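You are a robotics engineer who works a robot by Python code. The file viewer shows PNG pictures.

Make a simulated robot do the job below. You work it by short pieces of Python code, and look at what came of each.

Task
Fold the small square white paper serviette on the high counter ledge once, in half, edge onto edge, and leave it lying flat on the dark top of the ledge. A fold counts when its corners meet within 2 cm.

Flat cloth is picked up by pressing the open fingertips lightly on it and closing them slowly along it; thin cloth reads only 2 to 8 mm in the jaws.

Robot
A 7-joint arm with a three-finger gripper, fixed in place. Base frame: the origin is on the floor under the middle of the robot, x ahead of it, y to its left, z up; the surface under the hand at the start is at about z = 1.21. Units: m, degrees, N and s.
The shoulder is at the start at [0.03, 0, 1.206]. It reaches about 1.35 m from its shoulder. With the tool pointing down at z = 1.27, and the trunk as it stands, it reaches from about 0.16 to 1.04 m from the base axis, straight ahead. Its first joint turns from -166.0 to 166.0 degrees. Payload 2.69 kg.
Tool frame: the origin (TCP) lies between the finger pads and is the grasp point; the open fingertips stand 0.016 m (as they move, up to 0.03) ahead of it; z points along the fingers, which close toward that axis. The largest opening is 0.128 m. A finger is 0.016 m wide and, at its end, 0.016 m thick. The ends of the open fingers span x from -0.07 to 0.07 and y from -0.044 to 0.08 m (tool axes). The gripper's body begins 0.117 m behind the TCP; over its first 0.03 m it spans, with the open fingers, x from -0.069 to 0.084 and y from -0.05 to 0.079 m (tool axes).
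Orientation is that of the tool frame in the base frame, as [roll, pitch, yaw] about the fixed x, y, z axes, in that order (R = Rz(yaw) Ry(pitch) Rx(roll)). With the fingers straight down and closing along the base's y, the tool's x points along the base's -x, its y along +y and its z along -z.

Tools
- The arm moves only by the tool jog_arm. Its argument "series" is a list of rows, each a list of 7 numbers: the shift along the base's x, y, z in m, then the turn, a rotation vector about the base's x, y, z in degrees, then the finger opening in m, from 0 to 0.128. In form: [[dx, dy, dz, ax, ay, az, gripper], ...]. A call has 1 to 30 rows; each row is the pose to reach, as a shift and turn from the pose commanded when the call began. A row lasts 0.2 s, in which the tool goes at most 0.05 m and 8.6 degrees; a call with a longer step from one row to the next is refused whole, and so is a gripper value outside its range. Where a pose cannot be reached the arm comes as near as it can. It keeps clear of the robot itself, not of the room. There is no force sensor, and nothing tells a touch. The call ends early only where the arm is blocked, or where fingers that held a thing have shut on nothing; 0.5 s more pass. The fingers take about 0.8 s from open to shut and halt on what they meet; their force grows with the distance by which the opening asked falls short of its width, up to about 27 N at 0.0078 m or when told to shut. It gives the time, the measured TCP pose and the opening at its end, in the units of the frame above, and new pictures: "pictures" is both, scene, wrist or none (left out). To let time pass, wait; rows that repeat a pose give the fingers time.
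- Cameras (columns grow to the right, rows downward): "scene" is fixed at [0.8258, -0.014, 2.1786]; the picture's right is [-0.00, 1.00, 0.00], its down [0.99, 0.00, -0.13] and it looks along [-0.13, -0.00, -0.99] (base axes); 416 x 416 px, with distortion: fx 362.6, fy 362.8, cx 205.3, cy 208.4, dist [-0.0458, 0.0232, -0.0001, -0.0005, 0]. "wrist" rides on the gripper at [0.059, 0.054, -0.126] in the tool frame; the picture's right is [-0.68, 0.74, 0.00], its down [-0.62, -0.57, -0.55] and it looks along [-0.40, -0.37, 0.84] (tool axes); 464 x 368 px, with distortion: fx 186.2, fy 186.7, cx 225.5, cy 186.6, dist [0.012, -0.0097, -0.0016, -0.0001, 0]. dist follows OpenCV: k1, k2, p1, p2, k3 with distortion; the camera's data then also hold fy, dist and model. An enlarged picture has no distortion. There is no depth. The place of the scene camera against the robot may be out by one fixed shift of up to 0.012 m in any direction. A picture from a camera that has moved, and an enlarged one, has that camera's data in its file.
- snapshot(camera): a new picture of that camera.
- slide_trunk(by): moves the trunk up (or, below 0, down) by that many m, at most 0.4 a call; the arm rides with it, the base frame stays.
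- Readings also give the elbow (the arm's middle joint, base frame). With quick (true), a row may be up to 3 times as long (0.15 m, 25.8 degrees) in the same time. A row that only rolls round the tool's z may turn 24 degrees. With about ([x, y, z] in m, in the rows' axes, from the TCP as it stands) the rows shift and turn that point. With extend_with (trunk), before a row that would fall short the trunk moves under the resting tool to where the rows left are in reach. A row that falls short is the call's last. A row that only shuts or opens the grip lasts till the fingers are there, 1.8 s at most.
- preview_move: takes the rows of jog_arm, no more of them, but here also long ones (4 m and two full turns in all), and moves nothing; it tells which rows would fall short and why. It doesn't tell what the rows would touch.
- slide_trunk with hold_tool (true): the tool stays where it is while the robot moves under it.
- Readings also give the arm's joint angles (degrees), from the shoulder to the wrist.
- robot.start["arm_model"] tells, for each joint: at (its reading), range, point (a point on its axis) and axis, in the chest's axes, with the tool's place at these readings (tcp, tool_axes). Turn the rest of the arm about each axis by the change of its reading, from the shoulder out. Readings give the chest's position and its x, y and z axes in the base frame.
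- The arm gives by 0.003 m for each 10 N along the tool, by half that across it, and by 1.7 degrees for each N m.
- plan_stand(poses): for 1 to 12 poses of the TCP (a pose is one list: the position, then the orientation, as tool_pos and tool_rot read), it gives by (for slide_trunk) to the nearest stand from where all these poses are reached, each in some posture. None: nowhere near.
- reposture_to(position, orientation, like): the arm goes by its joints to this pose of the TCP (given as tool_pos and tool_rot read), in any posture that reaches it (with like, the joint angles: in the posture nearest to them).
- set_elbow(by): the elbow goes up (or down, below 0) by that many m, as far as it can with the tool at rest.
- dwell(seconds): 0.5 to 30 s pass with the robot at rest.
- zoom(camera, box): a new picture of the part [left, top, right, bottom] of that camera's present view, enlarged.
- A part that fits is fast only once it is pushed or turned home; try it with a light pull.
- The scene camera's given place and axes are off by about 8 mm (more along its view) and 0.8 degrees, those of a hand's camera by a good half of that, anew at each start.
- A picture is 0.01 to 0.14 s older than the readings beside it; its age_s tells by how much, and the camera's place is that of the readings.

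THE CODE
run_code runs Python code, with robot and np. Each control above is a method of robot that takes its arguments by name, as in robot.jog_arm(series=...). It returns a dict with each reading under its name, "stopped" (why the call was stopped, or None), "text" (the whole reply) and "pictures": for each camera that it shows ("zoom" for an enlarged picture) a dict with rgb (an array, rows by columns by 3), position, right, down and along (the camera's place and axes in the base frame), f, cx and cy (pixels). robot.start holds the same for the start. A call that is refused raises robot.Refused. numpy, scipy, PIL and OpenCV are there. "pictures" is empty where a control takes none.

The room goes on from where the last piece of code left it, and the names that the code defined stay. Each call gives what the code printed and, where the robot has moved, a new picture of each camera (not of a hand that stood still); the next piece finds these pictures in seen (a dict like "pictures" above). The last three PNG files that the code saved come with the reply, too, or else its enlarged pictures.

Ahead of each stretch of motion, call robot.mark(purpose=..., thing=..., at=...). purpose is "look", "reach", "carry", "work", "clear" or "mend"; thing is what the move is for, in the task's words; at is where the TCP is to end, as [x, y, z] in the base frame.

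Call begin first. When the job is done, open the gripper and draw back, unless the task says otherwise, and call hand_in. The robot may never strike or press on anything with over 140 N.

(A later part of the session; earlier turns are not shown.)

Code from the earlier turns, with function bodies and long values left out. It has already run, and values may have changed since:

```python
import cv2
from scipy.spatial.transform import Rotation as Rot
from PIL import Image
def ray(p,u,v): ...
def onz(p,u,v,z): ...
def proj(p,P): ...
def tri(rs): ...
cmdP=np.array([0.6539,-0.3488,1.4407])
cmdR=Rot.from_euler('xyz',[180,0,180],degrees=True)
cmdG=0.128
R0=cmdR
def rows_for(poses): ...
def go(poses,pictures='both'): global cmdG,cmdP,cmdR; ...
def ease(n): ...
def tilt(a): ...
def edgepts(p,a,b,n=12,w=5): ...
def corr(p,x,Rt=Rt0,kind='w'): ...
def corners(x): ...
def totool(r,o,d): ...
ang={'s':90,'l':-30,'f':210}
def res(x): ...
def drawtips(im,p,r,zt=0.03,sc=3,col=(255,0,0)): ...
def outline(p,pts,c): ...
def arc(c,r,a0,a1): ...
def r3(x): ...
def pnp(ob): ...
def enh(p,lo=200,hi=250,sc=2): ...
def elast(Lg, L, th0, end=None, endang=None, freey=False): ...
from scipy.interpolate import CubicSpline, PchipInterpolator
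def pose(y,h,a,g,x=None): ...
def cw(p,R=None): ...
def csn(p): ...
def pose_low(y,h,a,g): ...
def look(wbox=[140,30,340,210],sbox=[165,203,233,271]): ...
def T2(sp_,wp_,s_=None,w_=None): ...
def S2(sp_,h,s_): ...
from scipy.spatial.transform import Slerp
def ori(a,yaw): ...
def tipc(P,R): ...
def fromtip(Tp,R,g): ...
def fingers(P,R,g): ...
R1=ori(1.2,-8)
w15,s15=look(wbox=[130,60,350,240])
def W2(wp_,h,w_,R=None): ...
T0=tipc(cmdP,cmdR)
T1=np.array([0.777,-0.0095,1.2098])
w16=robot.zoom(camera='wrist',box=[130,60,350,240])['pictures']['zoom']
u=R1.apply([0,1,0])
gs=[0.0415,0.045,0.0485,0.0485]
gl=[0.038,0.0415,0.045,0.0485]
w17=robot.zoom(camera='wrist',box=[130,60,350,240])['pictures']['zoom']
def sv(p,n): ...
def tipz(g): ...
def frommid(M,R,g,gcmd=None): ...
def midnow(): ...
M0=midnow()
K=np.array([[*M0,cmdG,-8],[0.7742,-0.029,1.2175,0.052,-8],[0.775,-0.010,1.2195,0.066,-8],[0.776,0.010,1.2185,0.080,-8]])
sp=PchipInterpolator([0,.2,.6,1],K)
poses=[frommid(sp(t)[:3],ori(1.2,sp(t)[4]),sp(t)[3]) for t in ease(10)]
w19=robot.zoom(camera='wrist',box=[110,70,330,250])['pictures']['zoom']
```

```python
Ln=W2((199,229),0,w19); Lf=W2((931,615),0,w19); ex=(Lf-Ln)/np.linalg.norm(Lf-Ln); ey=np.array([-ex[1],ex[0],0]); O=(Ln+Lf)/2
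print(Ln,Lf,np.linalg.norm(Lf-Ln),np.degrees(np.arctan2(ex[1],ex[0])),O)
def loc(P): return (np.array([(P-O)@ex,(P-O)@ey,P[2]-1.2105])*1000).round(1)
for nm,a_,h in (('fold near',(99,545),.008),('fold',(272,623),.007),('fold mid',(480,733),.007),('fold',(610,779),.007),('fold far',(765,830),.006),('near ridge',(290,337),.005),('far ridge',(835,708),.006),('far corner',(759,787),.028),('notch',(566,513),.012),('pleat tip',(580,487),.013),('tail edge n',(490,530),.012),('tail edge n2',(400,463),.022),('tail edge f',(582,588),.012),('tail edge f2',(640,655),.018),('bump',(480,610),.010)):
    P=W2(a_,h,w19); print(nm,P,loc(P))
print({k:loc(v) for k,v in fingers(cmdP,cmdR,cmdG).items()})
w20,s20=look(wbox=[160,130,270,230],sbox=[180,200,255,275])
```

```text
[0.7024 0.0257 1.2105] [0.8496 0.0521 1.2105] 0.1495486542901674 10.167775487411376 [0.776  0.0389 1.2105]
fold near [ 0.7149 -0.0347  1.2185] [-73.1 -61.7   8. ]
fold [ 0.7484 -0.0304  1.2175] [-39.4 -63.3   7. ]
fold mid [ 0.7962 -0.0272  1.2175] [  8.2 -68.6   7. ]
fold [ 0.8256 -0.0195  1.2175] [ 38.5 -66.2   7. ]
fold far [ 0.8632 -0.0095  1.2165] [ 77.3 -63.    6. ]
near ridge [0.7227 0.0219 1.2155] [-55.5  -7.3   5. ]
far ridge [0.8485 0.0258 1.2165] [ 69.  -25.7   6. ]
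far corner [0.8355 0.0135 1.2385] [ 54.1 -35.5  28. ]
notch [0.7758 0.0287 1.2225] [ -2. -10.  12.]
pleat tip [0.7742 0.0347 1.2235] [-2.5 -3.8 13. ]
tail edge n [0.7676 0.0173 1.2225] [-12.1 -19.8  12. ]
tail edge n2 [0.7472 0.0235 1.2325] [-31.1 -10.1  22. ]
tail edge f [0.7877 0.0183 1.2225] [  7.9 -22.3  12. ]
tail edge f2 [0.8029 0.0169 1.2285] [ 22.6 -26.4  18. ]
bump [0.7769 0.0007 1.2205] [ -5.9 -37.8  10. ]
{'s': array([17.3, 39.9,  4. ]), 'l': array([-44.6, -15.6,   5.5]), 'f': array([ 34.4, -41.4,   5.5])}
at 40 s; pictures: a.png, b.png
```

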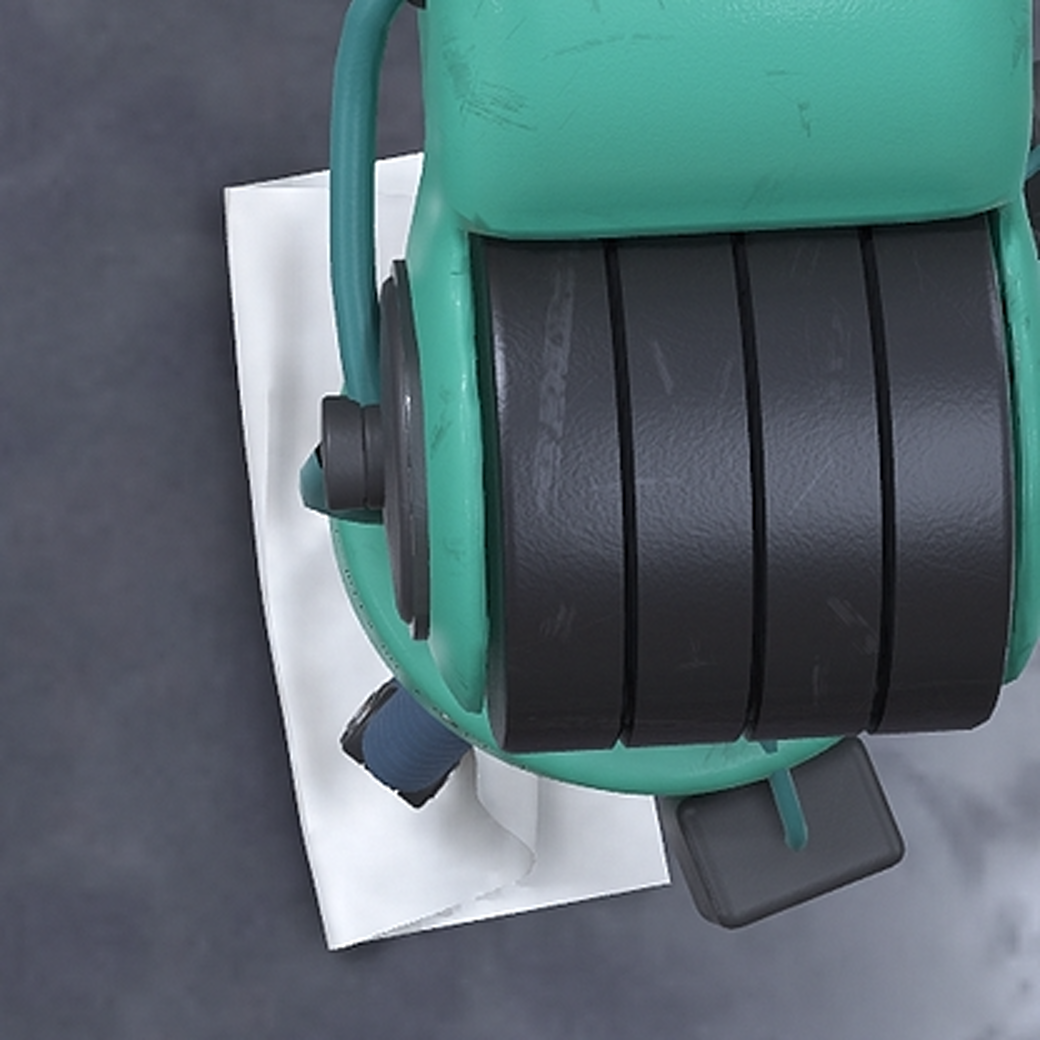

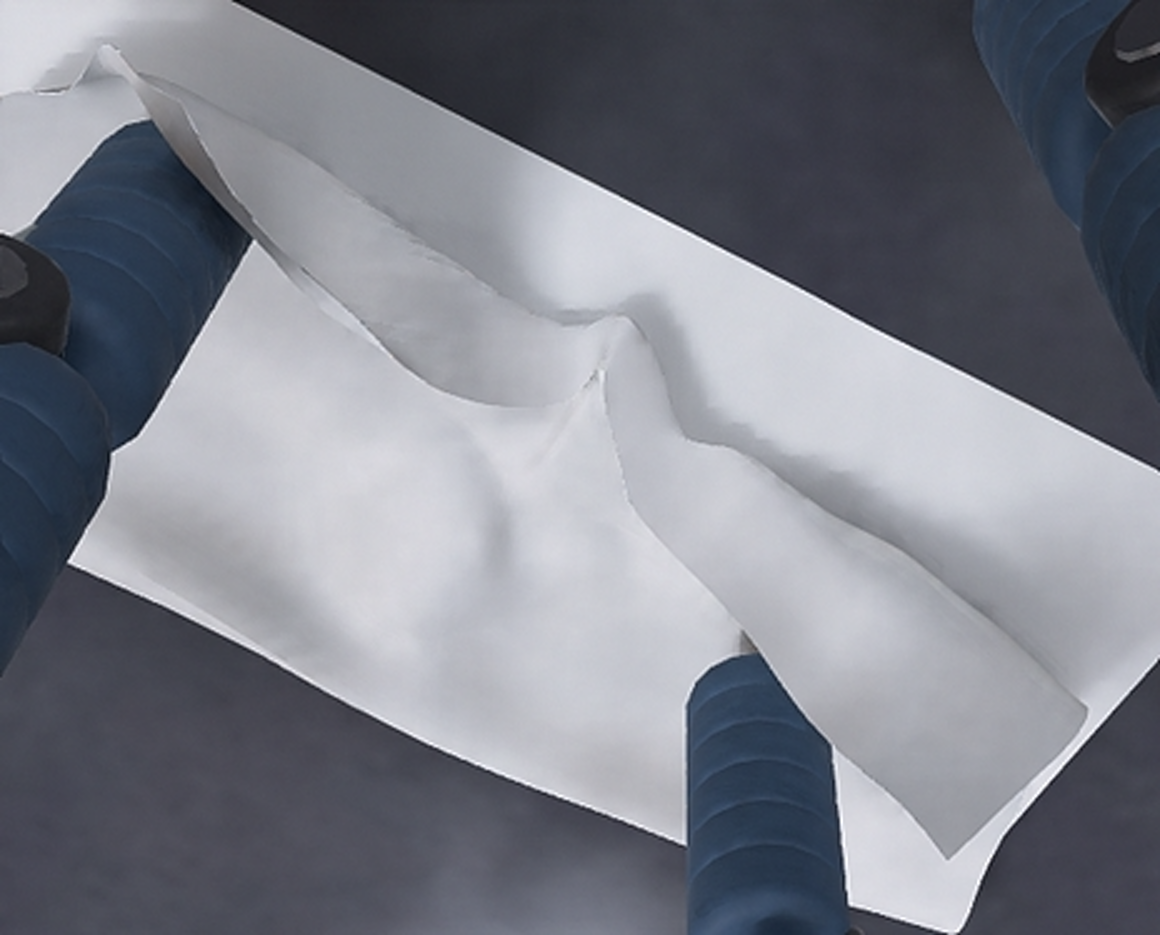

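```python
def glob(u,v,h): return O+ex*u/1000+ey*v/1000+np.array([0,0,h/1000])
def fpos(k,g): a=np.radians(ang[k]); r=g/2+0.008; return np.array([r*np.cos(a),r*np.sin(a),tipz(g)])
def fingers(P,R,g): return {k:P+R.apply(fpos(k,g)) for k in ang}
def pinpose(pin,dirdeg,t,g,gcmd=None,k='f'):
    # finger k stands at pin; the hand's axis lies from it in direction dirdeg; t = lean in degrees
    psi=(dirdeg+180)-(180-ang[k]); psi=(psi+180)%360-180
    d=np.radians(dirdeg); ax=np.array([np.sin(d),-np.cos(d),0])
    R=Rot.from_rotvec(ax*t,degrees=True)*Rot.from_rotvec([0,0,psi],degrees=True)*R0
    return (np.array(pin)-R.apply(fpos(k,g)),R,g if gcmd is None else gcmd)
DIR=100.2
Pe,Re,ge=pinpose(glob(-2,-56,15),DIR,7,0.013)
print(Re.as_euler('xyz',degrees=True))
sl=Slerp([0,1],Rot.concatenate([cmdR,Re])); T0=tipc(cmdP,cmdR); Te=tipc(Pe,Re)
def mid(f,h): P=T0+(Te-T0)*f; P[2]=1.2105+h; return P
K=np.array([[*T0,0,cmdG],[*mid(.25,.024),.15,0.066],[*mid(.62,.033),.6,0.036],[*mid(.97,.029),.95,0.014],[*Te,1,0.013]])
sp=PchipInterpolator([0,.25,.52,.8,1],K)
poses=[fromtip(sp(t)[:3],sl(min(1,sp(t)[3])),sp(t)[4] if sp(t)[4]>0.0165 else 0.013) for t in ease(13)]
for p in poses[::2]: print({k:loc(v) for k,v in fingers(*p).items()})
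robot.mark(purpose='mend',thing='paper serviette',at=(Pe-[0,0,0.016]).round(4).tolist())
r21=go(poses)
w21=robot.zoom(camera='wrist',box=[120,70,340,250])['pictures']['zoom']; sv(w21,'a.png')
```

```text
[176.48689066  -6.05839135 130.38596747]
{'s': array([17.3, 39.2,  8.1]), 'l': array([-44.4, -15.9,   9.5]), 'f': array([ 34.1, -41.8,   9.5])}
{'s': array([17.6, 31.9, 17.9]), 'l': array([-42.5, -17.5,  19.1]), 'f': array([ 30.4, -44.8,  18.7])}
{'s': array([18.8, 14.2, 28.4]), 'l': array([-36.3, -19.1,  28.6]), 'f': array([ 20. , -50.1,  27.3])}
{'s': array([ 16.7, -12.9,  33.7]), 'l': array([-23.9, -23.3,  33.5]), 'f': array([  5.4, -53.1,  30.8])}
{'s': array([ 10.4, -32.3,  31.1]), 'l': array([-14.7, -33.5,  31.1]), 'f': array([ -1.1, -54.5,  28.7])}
{'s': array([ 10.5, -34.2,  22.9]), 'l': array([-14.6, -34.3,  22.9]), 'f': array([ -1.9, -55.9,  20.3])}
{'s': array([ 10.5, -34.4,  17.7]), 'l': array([-14.6, -34.4,  17.7]), 'f': array([ -2., -56.,  15.])}
Traceback (most recent call last):
  File "code33", line 21, in <module>
    r21=go(poses)
  File "code3", line 10, in go
    r=robot.jog_arm(series=rows,pictures=pictures)
Refused: row 6 steps farther than a row can; nothing moved
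at 40 s; pictures: scene, wrist
```

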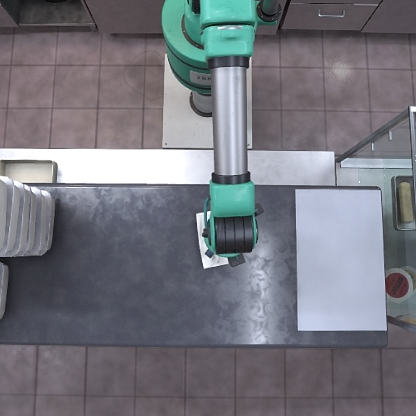

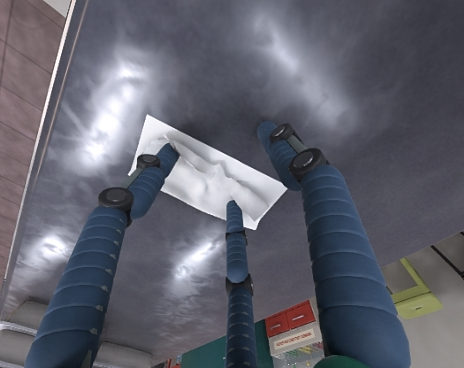

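```python
K=np.array([[*T0,0,cmdG],[*mid(.36,.021),.2,0.066],[*mid(.70,.032),.58,0.036],[*mid(.98,.028),.93,0.014],[*Te,1,0.013]])
sp=PchipInterpolator([0,.25,.52,.8,1],K)
poses=[fromtip(sp(t)[:3],sl(min(1,sp(t)[3])),sp(t)[4] if sp(t)[4]>0.0165 else 0.013) for t in ease(15)]
r21=go(poses)
w21=robot.zoom(camera='wrist',box=[120,70,340,250])['pictures']['zoom']; sv(w21,'a.png')
```

```text
clock: 43.3
tool_pos: [0.7814, -0.0059, 1.2567]
tool_rot: [176.5, -5.9, 130.6]
gripper_width: 0.013
joint angles: [2.9, 14.8, 20.5, 75.4, 7.0, 70.9, 44.3]
elbow: [0.2952, -0.0152, 1.6717]
joints allow a turn about the tool's z of: [120.0, -210.0]
trunk travel left (down, up): [-0.153, 0.197]
chest position: [0.0007, 0.0, 1.2048]
chest axes: [[1.0, 0.0001, -0.0002], [-0.0001, 1.0, 0.0], [0.0002, 0.0, 1.0]]
stopped None cmd [ 0.782  -0.0059  1.2564] err [-0.0006  0.      0.0003]
at 43 s; pictures: scene, wrist, a.png
```

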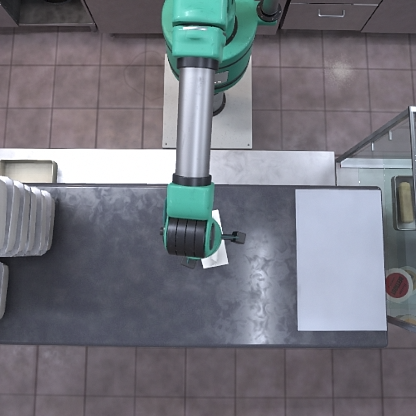

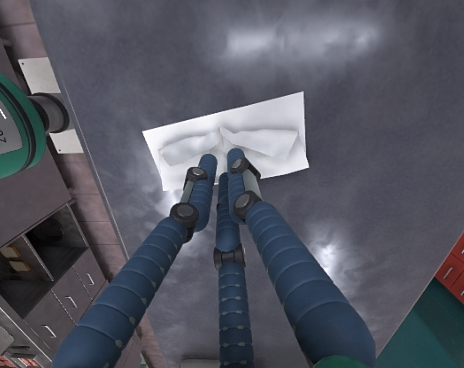

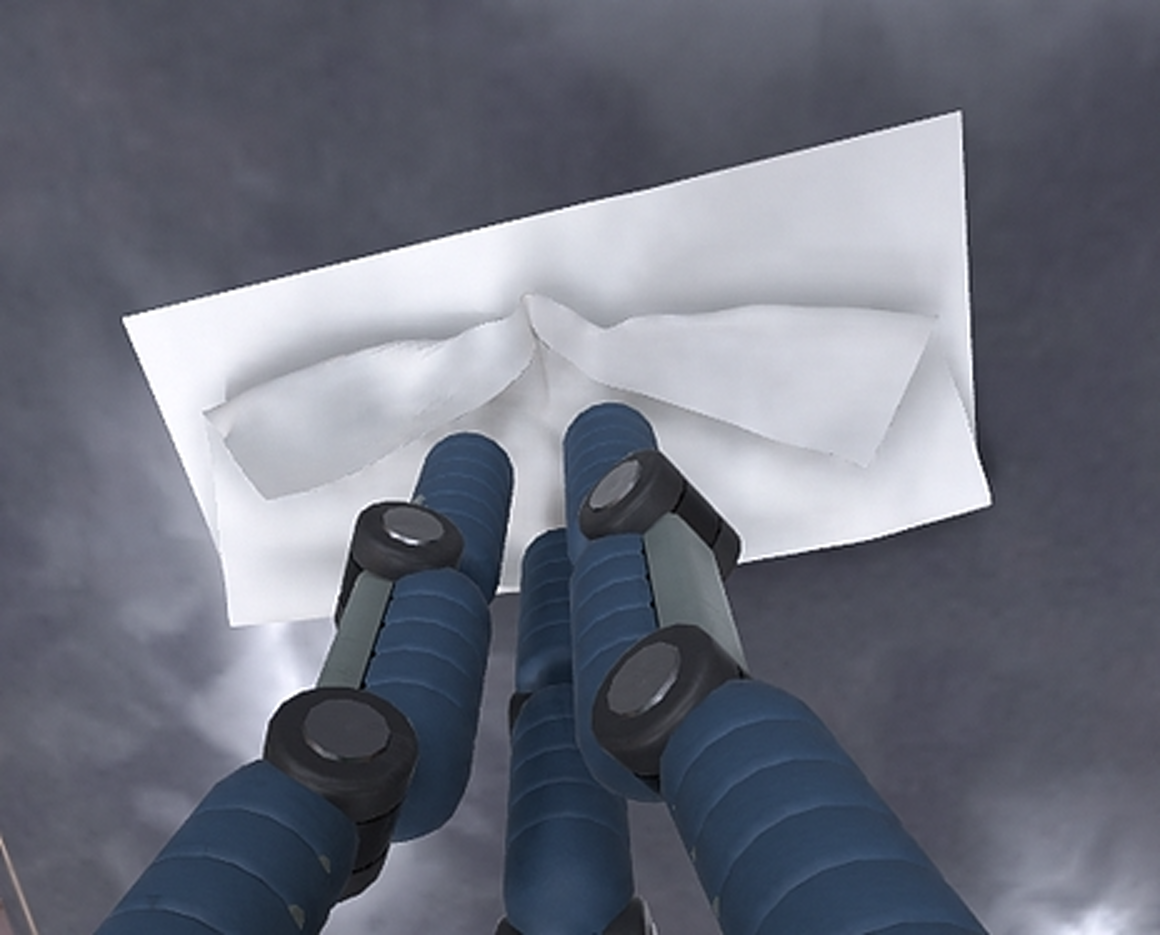

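```python
print(loc(W2((122,319),0,w21)),loc(W2((961,111),0,w21)))
for nm,a_,h in (('fold near',(230,627),.008),('fold mid',(510,592),.007),('fold far',(991,504),.006),('notch',(537,340),.012),('near ridge',(204,412),.006),('far ridge',(936,317),.006)):
    print(nm,loc(W2(a_,h,w21)))
s21=robot.zoom(camera='scene',box=[180,200,255,275])['pictures']['zoom']; sv(s21,'b.png')
r22=go([pinpose(glob(-2,-56,15-16.5*t),DIR,7,0.013) for t in ease(5)])
w22=robot.zoom(camera='wrist',box=[120,70,340,250])['pictures']['zoom']; sv(w22,'a.png')
```

```text
[-73.2   0.    0. ] [76.4  3.   0. ]
fold near [-72.3 -60.9   8. ]
fold mid [-14.9 -64.7   7. ]
fold far [ 78.1 -64.8   6. ]
notch [  1.7 -16.8  12. ]
near ridge [-62.  -18.2   6. ]
far ridge [ 69.4 -28.    6. ]
clock: 44.6
tool_pos: [0.7843, -0.0064, 1.242]
tool_rot: [176.5, -5.8, 130.6]
gripper_width: 0.0124
joint angles: [2.9, 15.0, 21.1, 75.8, 7.0, 69.6, 44.2]
elbow: [0.2998, -0.0144, 1.6696]
joints allow a turn about the tool's z of: [120.0, -210.0]
trunk travel left (down, up): [-0.153, 0.197]
chest position: [0.0005, 0.0001, 1.2048]
chest axes: [[1.0, 0.0001, 0.0], [-0.0001, 1.0, 0.0], [0.0, 0.0, 1.0]]
stopped None cmd [ 0.782  -0.0059  1.2399] err [ 0.0023 -0.0005  0.0021]
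at 45 s; pictures: scene, wrist, b.png, a.png
```

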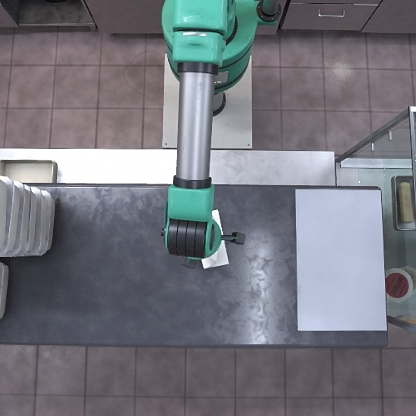

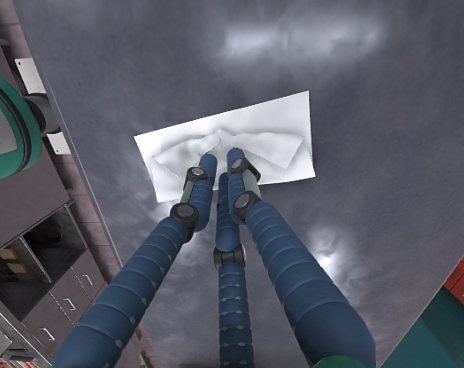

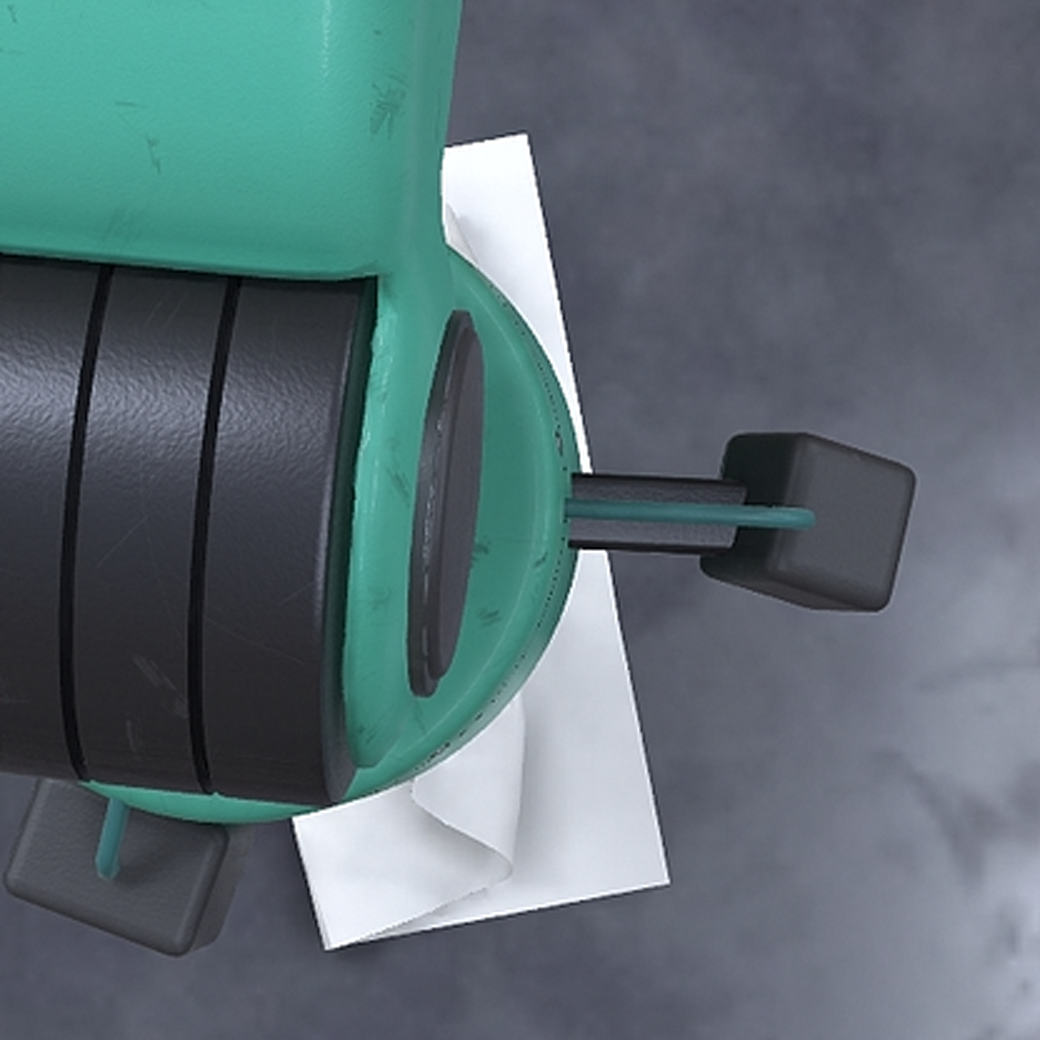

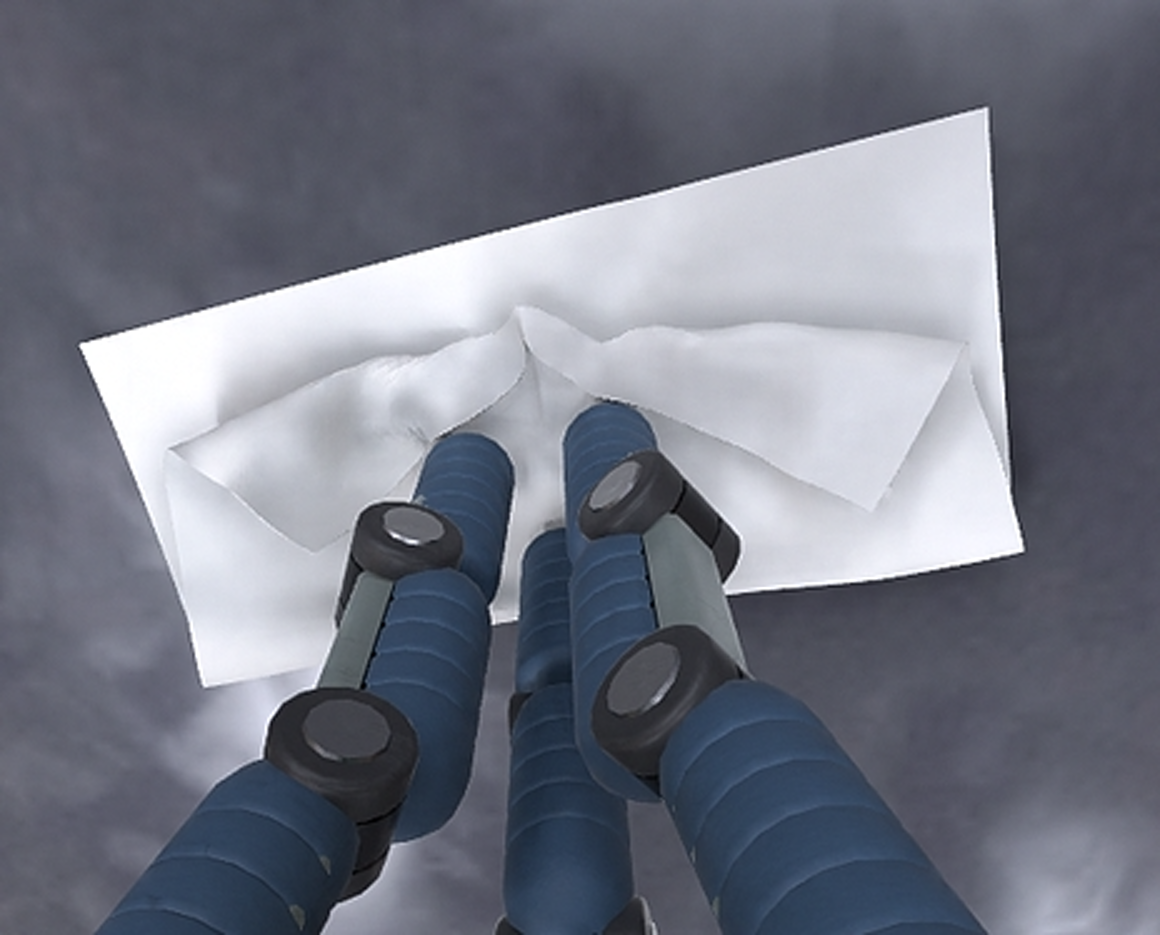

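```python
def lean(g,dh=0.0026): return np.degrees(np.arcsin(dh/(1.5*(g/2+0.008))))
pin=glob(-2,-56,-1.5)
gs=[0.013,0.017,0.021,0.025,0.030,0.035,0.040,0.044,0.044]
r23=go([pinpose(pin,DIR,lean(a),a,b) for a,b in zip(gs[:-1],gs[1:])])
w23=robot.zoom(camera='wrist',box=[120,70,340,250])['pictures']['zoom']; sv(w23,'a.png')
```

```text
clock: 46.5
tool_pos: [0.7785, 0.0108, 1.2439]
tool_rot: [178.3, -2.9, 130.4]
gripper_width: 0.0445
joint angles: [0.4, 14.1, 21.2, 76.7, 3.5, 68.7, 48.0]
elbow: [0.2941, -0.0024, 1.6709]
joints allow a turn about the tool's z of: [120.0, -220.0]
trunk travel left (down, up): [-0.153, 0.197]
chest position: [0.0006, 0.0001, 1.2048]
chest axes: [[1.0, 0.0001, -0.0001], [-0.0001, 1.0, 0.0], [0.0001, 0.0, 1.0]]
stopped None cmd [0.7789 0.0112 1.2409] err [-0.0004 -0.0004  0.003 ]
at 47 s; pictures: scene, wrist, a.png
```

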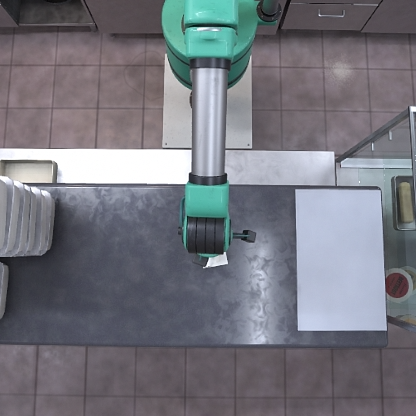

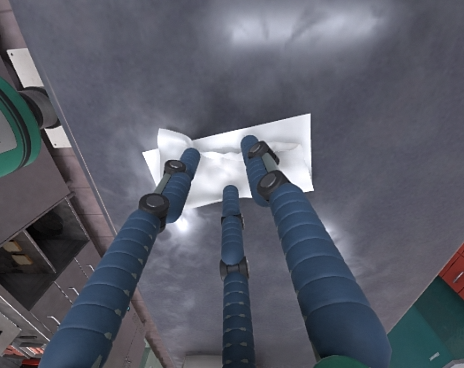

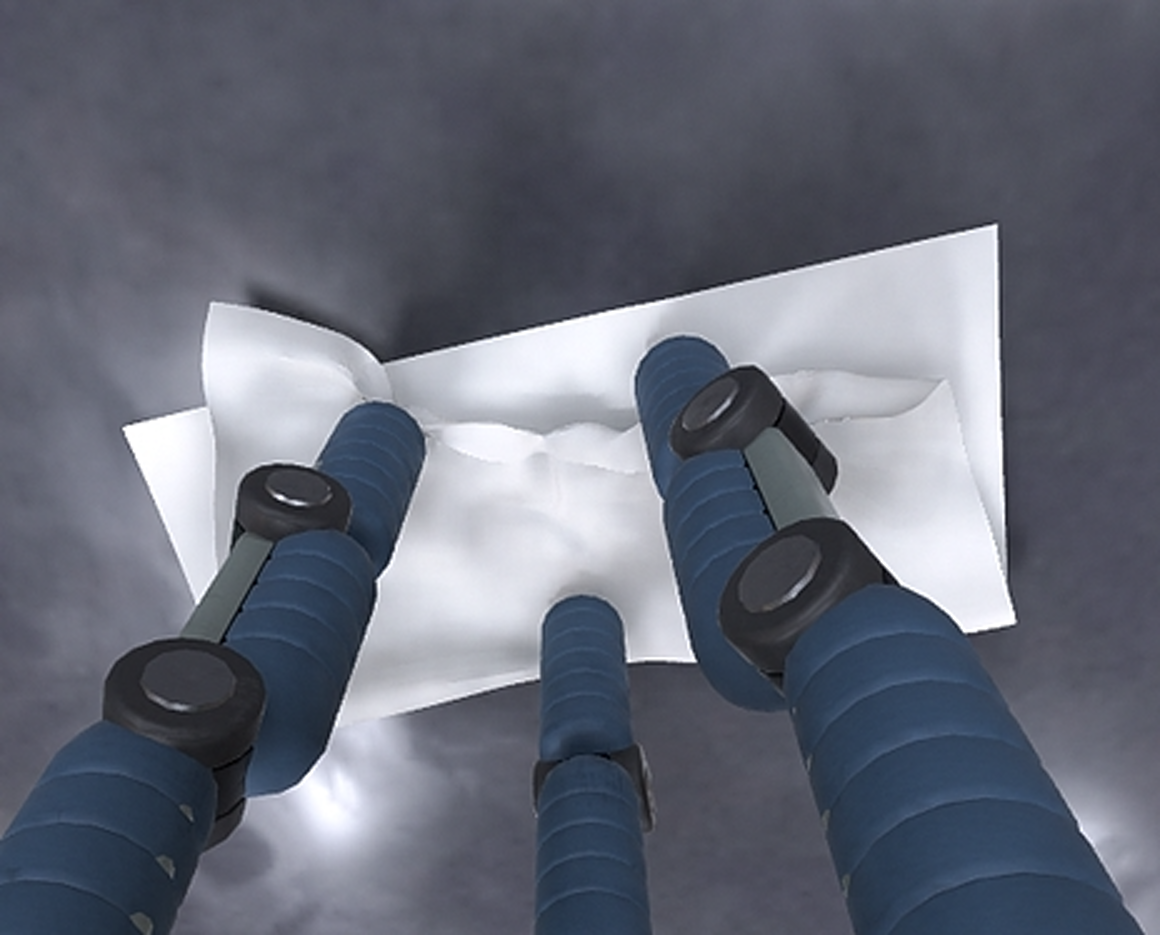

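```python
a=robot.zoom(camera='wrist',box=[220,105,320,195])['pictures']['zoom']; sv(a,'a.png')
b=robot.zoom(camera='wrist',box=[140,110,240,200])['pictures']['zoom']; sv(b,'b.png')
c=robot.zoom(camera='scene',box=[195,238,235,278])['pictures']['zoom']; sv(c,'c.png')
for nm,a_,h in (('low near',(122,428),0),('low far',(997,224),0),('top near',(211,303),.012),('fold far',(1015,623),.006),('fold mid',(630,662),.003),('far ridge',(946,380),.006),('mid ridge',(545,433),.008),('mid edge',(540,455),.01)):
    print(nm,loc(W2(a_,h,w23)))
print({k:loc(v) for k,v in fingers(cmdP,cmdR,cmdG).items()})
```

```text
low near [-72.3   0.7   0. ]
low far [76.1  3.4  0. ]
top near [-43.8  19.3  12. ]
fold far [ 77.7 -67.    6. ]
fold mid [  6.4 -63.3   3. ]
far ridge [ 66.1 -17.7   6. ]
mid ridge [  0.9 -12.6   8. ]
mid edge [ -0.5 -15.4  10. ]
{'s': array([ 24. , -11.1,   1.1]), 'l': array([-28. , -11.1,   1.1]), 'f': array([ -2. , -56. ,  -1.5])}
at 47 s; pictures: a.png, b.png, c.png
```

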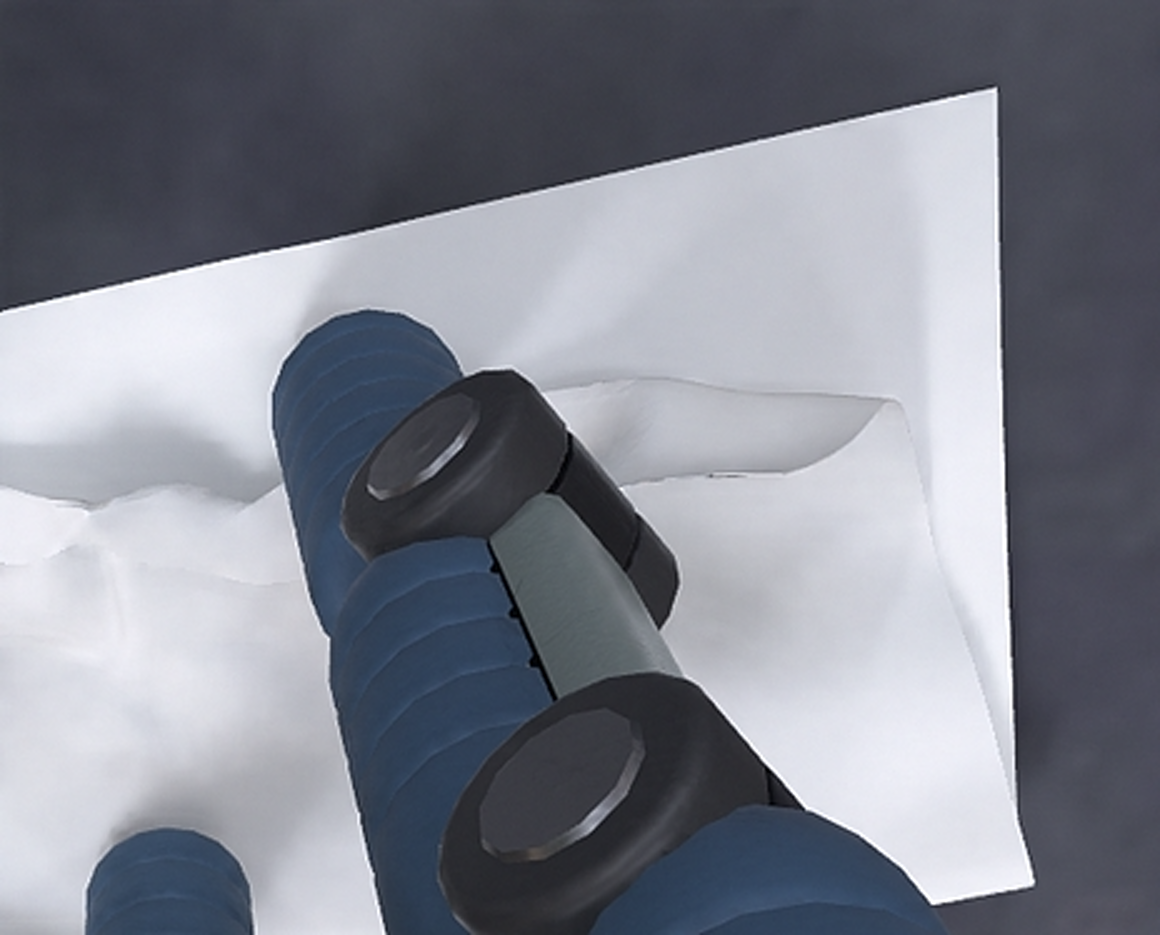

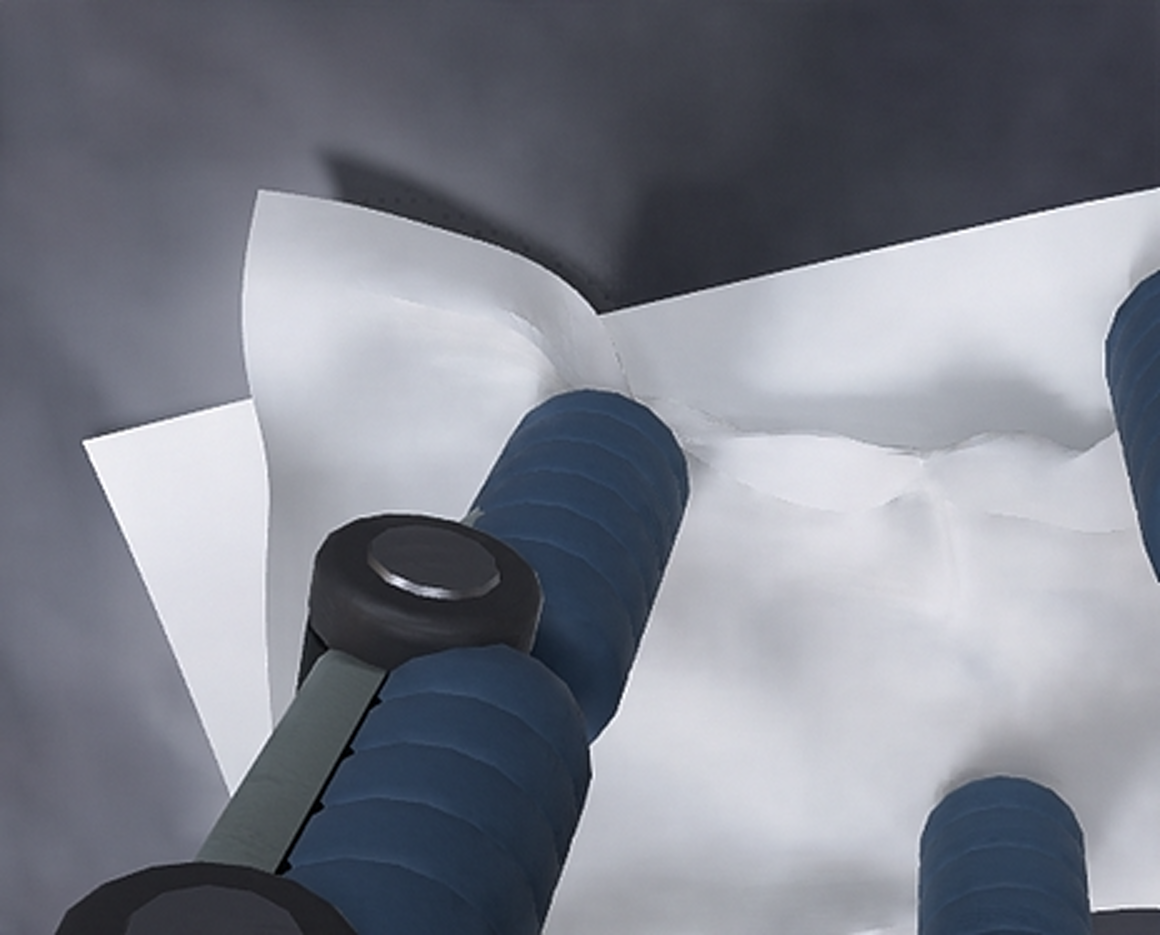

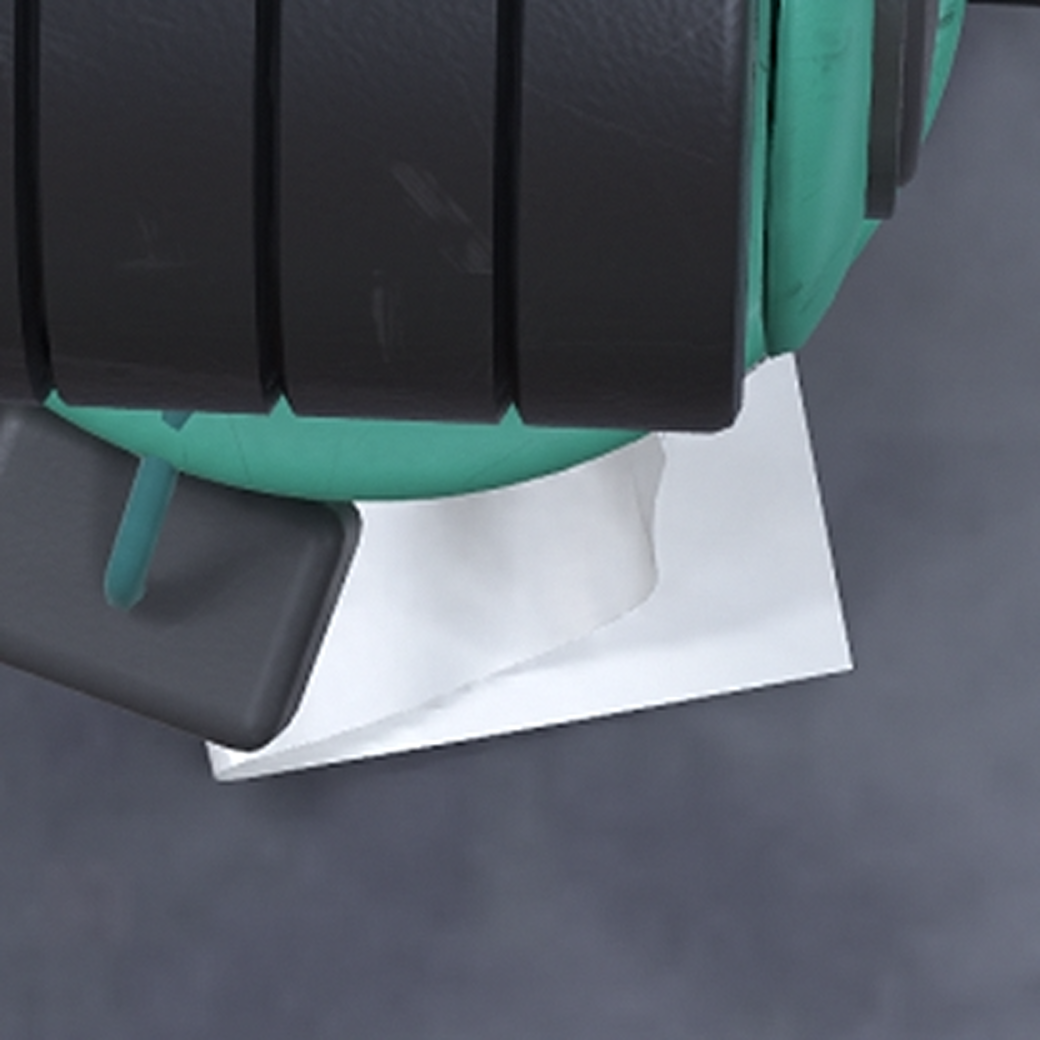

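```python
gs=[0.044,0.049,0.054,0.059,0.064,0.069,0.074,0.078,0.078]
r24=go([pinpose(pin,DIR,lean(a),a,b) for a,b in zip(gs[:-1],gs[1:])])
w24=robot.zoom(camera='wrist',box=[120,80,340,260])['pictures']['zoom']; sv(w24,'a.png')
```

```text
clock: 49.0
tool_pos: [0.7769, 0.027, 1.241]
tool_rot: [179.0, -1.7, 130.0]
gripper_width: 0.0787
joint angles: [-1.4, 13.7, 21.5, 77.2, 2.1, 67.9, 50.6]
elbow: [0.288, 0.0089, 1.6716]
joints allow a turn about the tool's z of: [120.0, -220.0]
trunk travel left (down, up): [-0.153, 0.197]
chest position: [0.0005, 0.0, 1.2048]
chest axes: [[1.0, 0.0001, 0.0], [-0.0001, 1.0, 0.0], [0.0, 0.0, 1.0]]
stopped None cmd [0.7758 0.0286 1.2384] err [ 0.0011 -0.0016  0.0026]
at 49 s; pictures: scene, wrist, a.png
```

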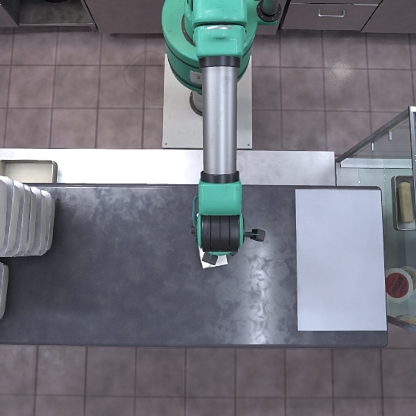

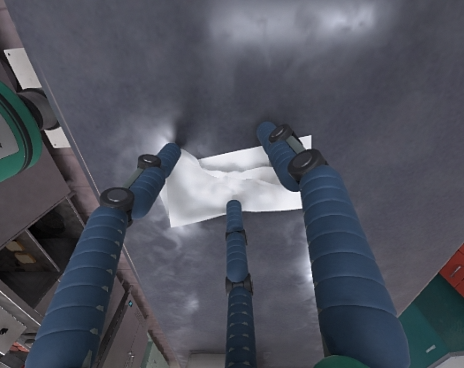

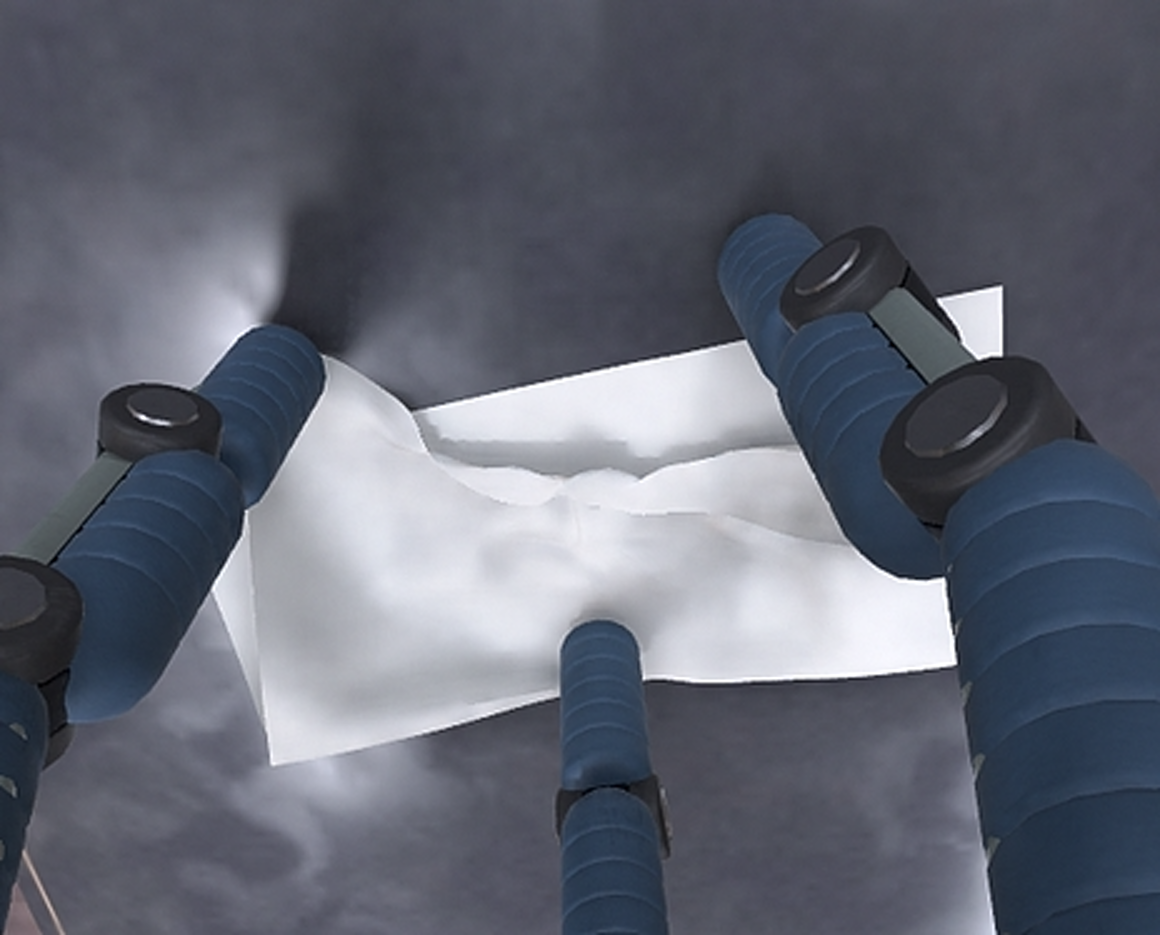

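```python
def sve(p,n,lo=150,hi=255,sc=2.5):
    g=np.clip((p['rgb'].astype(float)-lo)/(hi-lo)*255,0,255).astype(np.uint8)
    Image.fromarray(cv2.resize(g,None,fx=sc,fy=sc,interpolation=cv2.INTER_CUBIC)).save(n)
a=robot.zoom(camera='wrist',box=[185,140,265,204])['pictures']['zoom']; sve(a,'a.png',130,235)
b=robot.zoom(camera='wrist',box=[150,125,300,240])['pictures']['zoom']; sve(b,'b.png',130,250)
c=robot.zoom(camera='scene',box=[195,238,235,278])['pictures']['zoom']; sv(c,'c.png')
for nm,a_,h in (('low side near',(213,595),0),('top side near',(248,515),.004),('low far',(1003,285),0),('fold near',(272,765),.008),('fold',(420,730),.006),('fold mid',(645,681),.003),('fold',(830,682),.006),('edge n1',(325,355),.003),('edge n2',(412,410),.005),('edge n3',(432,455),.008),('mid ridge',(563,480),.008),('far ridge',(780,447),.008),('far edge',(850,545),.02)):
    print(nm,loc(W2(a_,h,w24)))
print({k:loc(v) for k,v in fingers(cmdP,cmdR,cmdG).items()})
```

```text
low side near [-75.3 -30.2   0. ]
top side near [-59.6 -12.7   4. ]
low far [75.8 -0.1  0. ]
fold near [-75.8 -68.9   8. ]
fold [-42.9 -67.6   6. ]
fold mid [  4.9 -66.8   3. ]
fold [ 41.2 -72.2   6. ]
edge n1 [-35.5  13.1   3. ]
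edge n2 [-23.7   1.2   5. ]
edge n3 [-22.   -6.3   8. ]
mid ridge [ -1.  -15.8   8. ]
far ridge [ 36.4 -17.4   8. ]
far edge [ 44.4 -31.6  20. ]
{'s': array([38.7, 14.5,  1.1]), 'l': array([-42.7,  14.4,   1.1]), 'f': array([ -2. , -56. ,  -1.5])}
at 49 s; pictures: a.png, b.png, c.png
```

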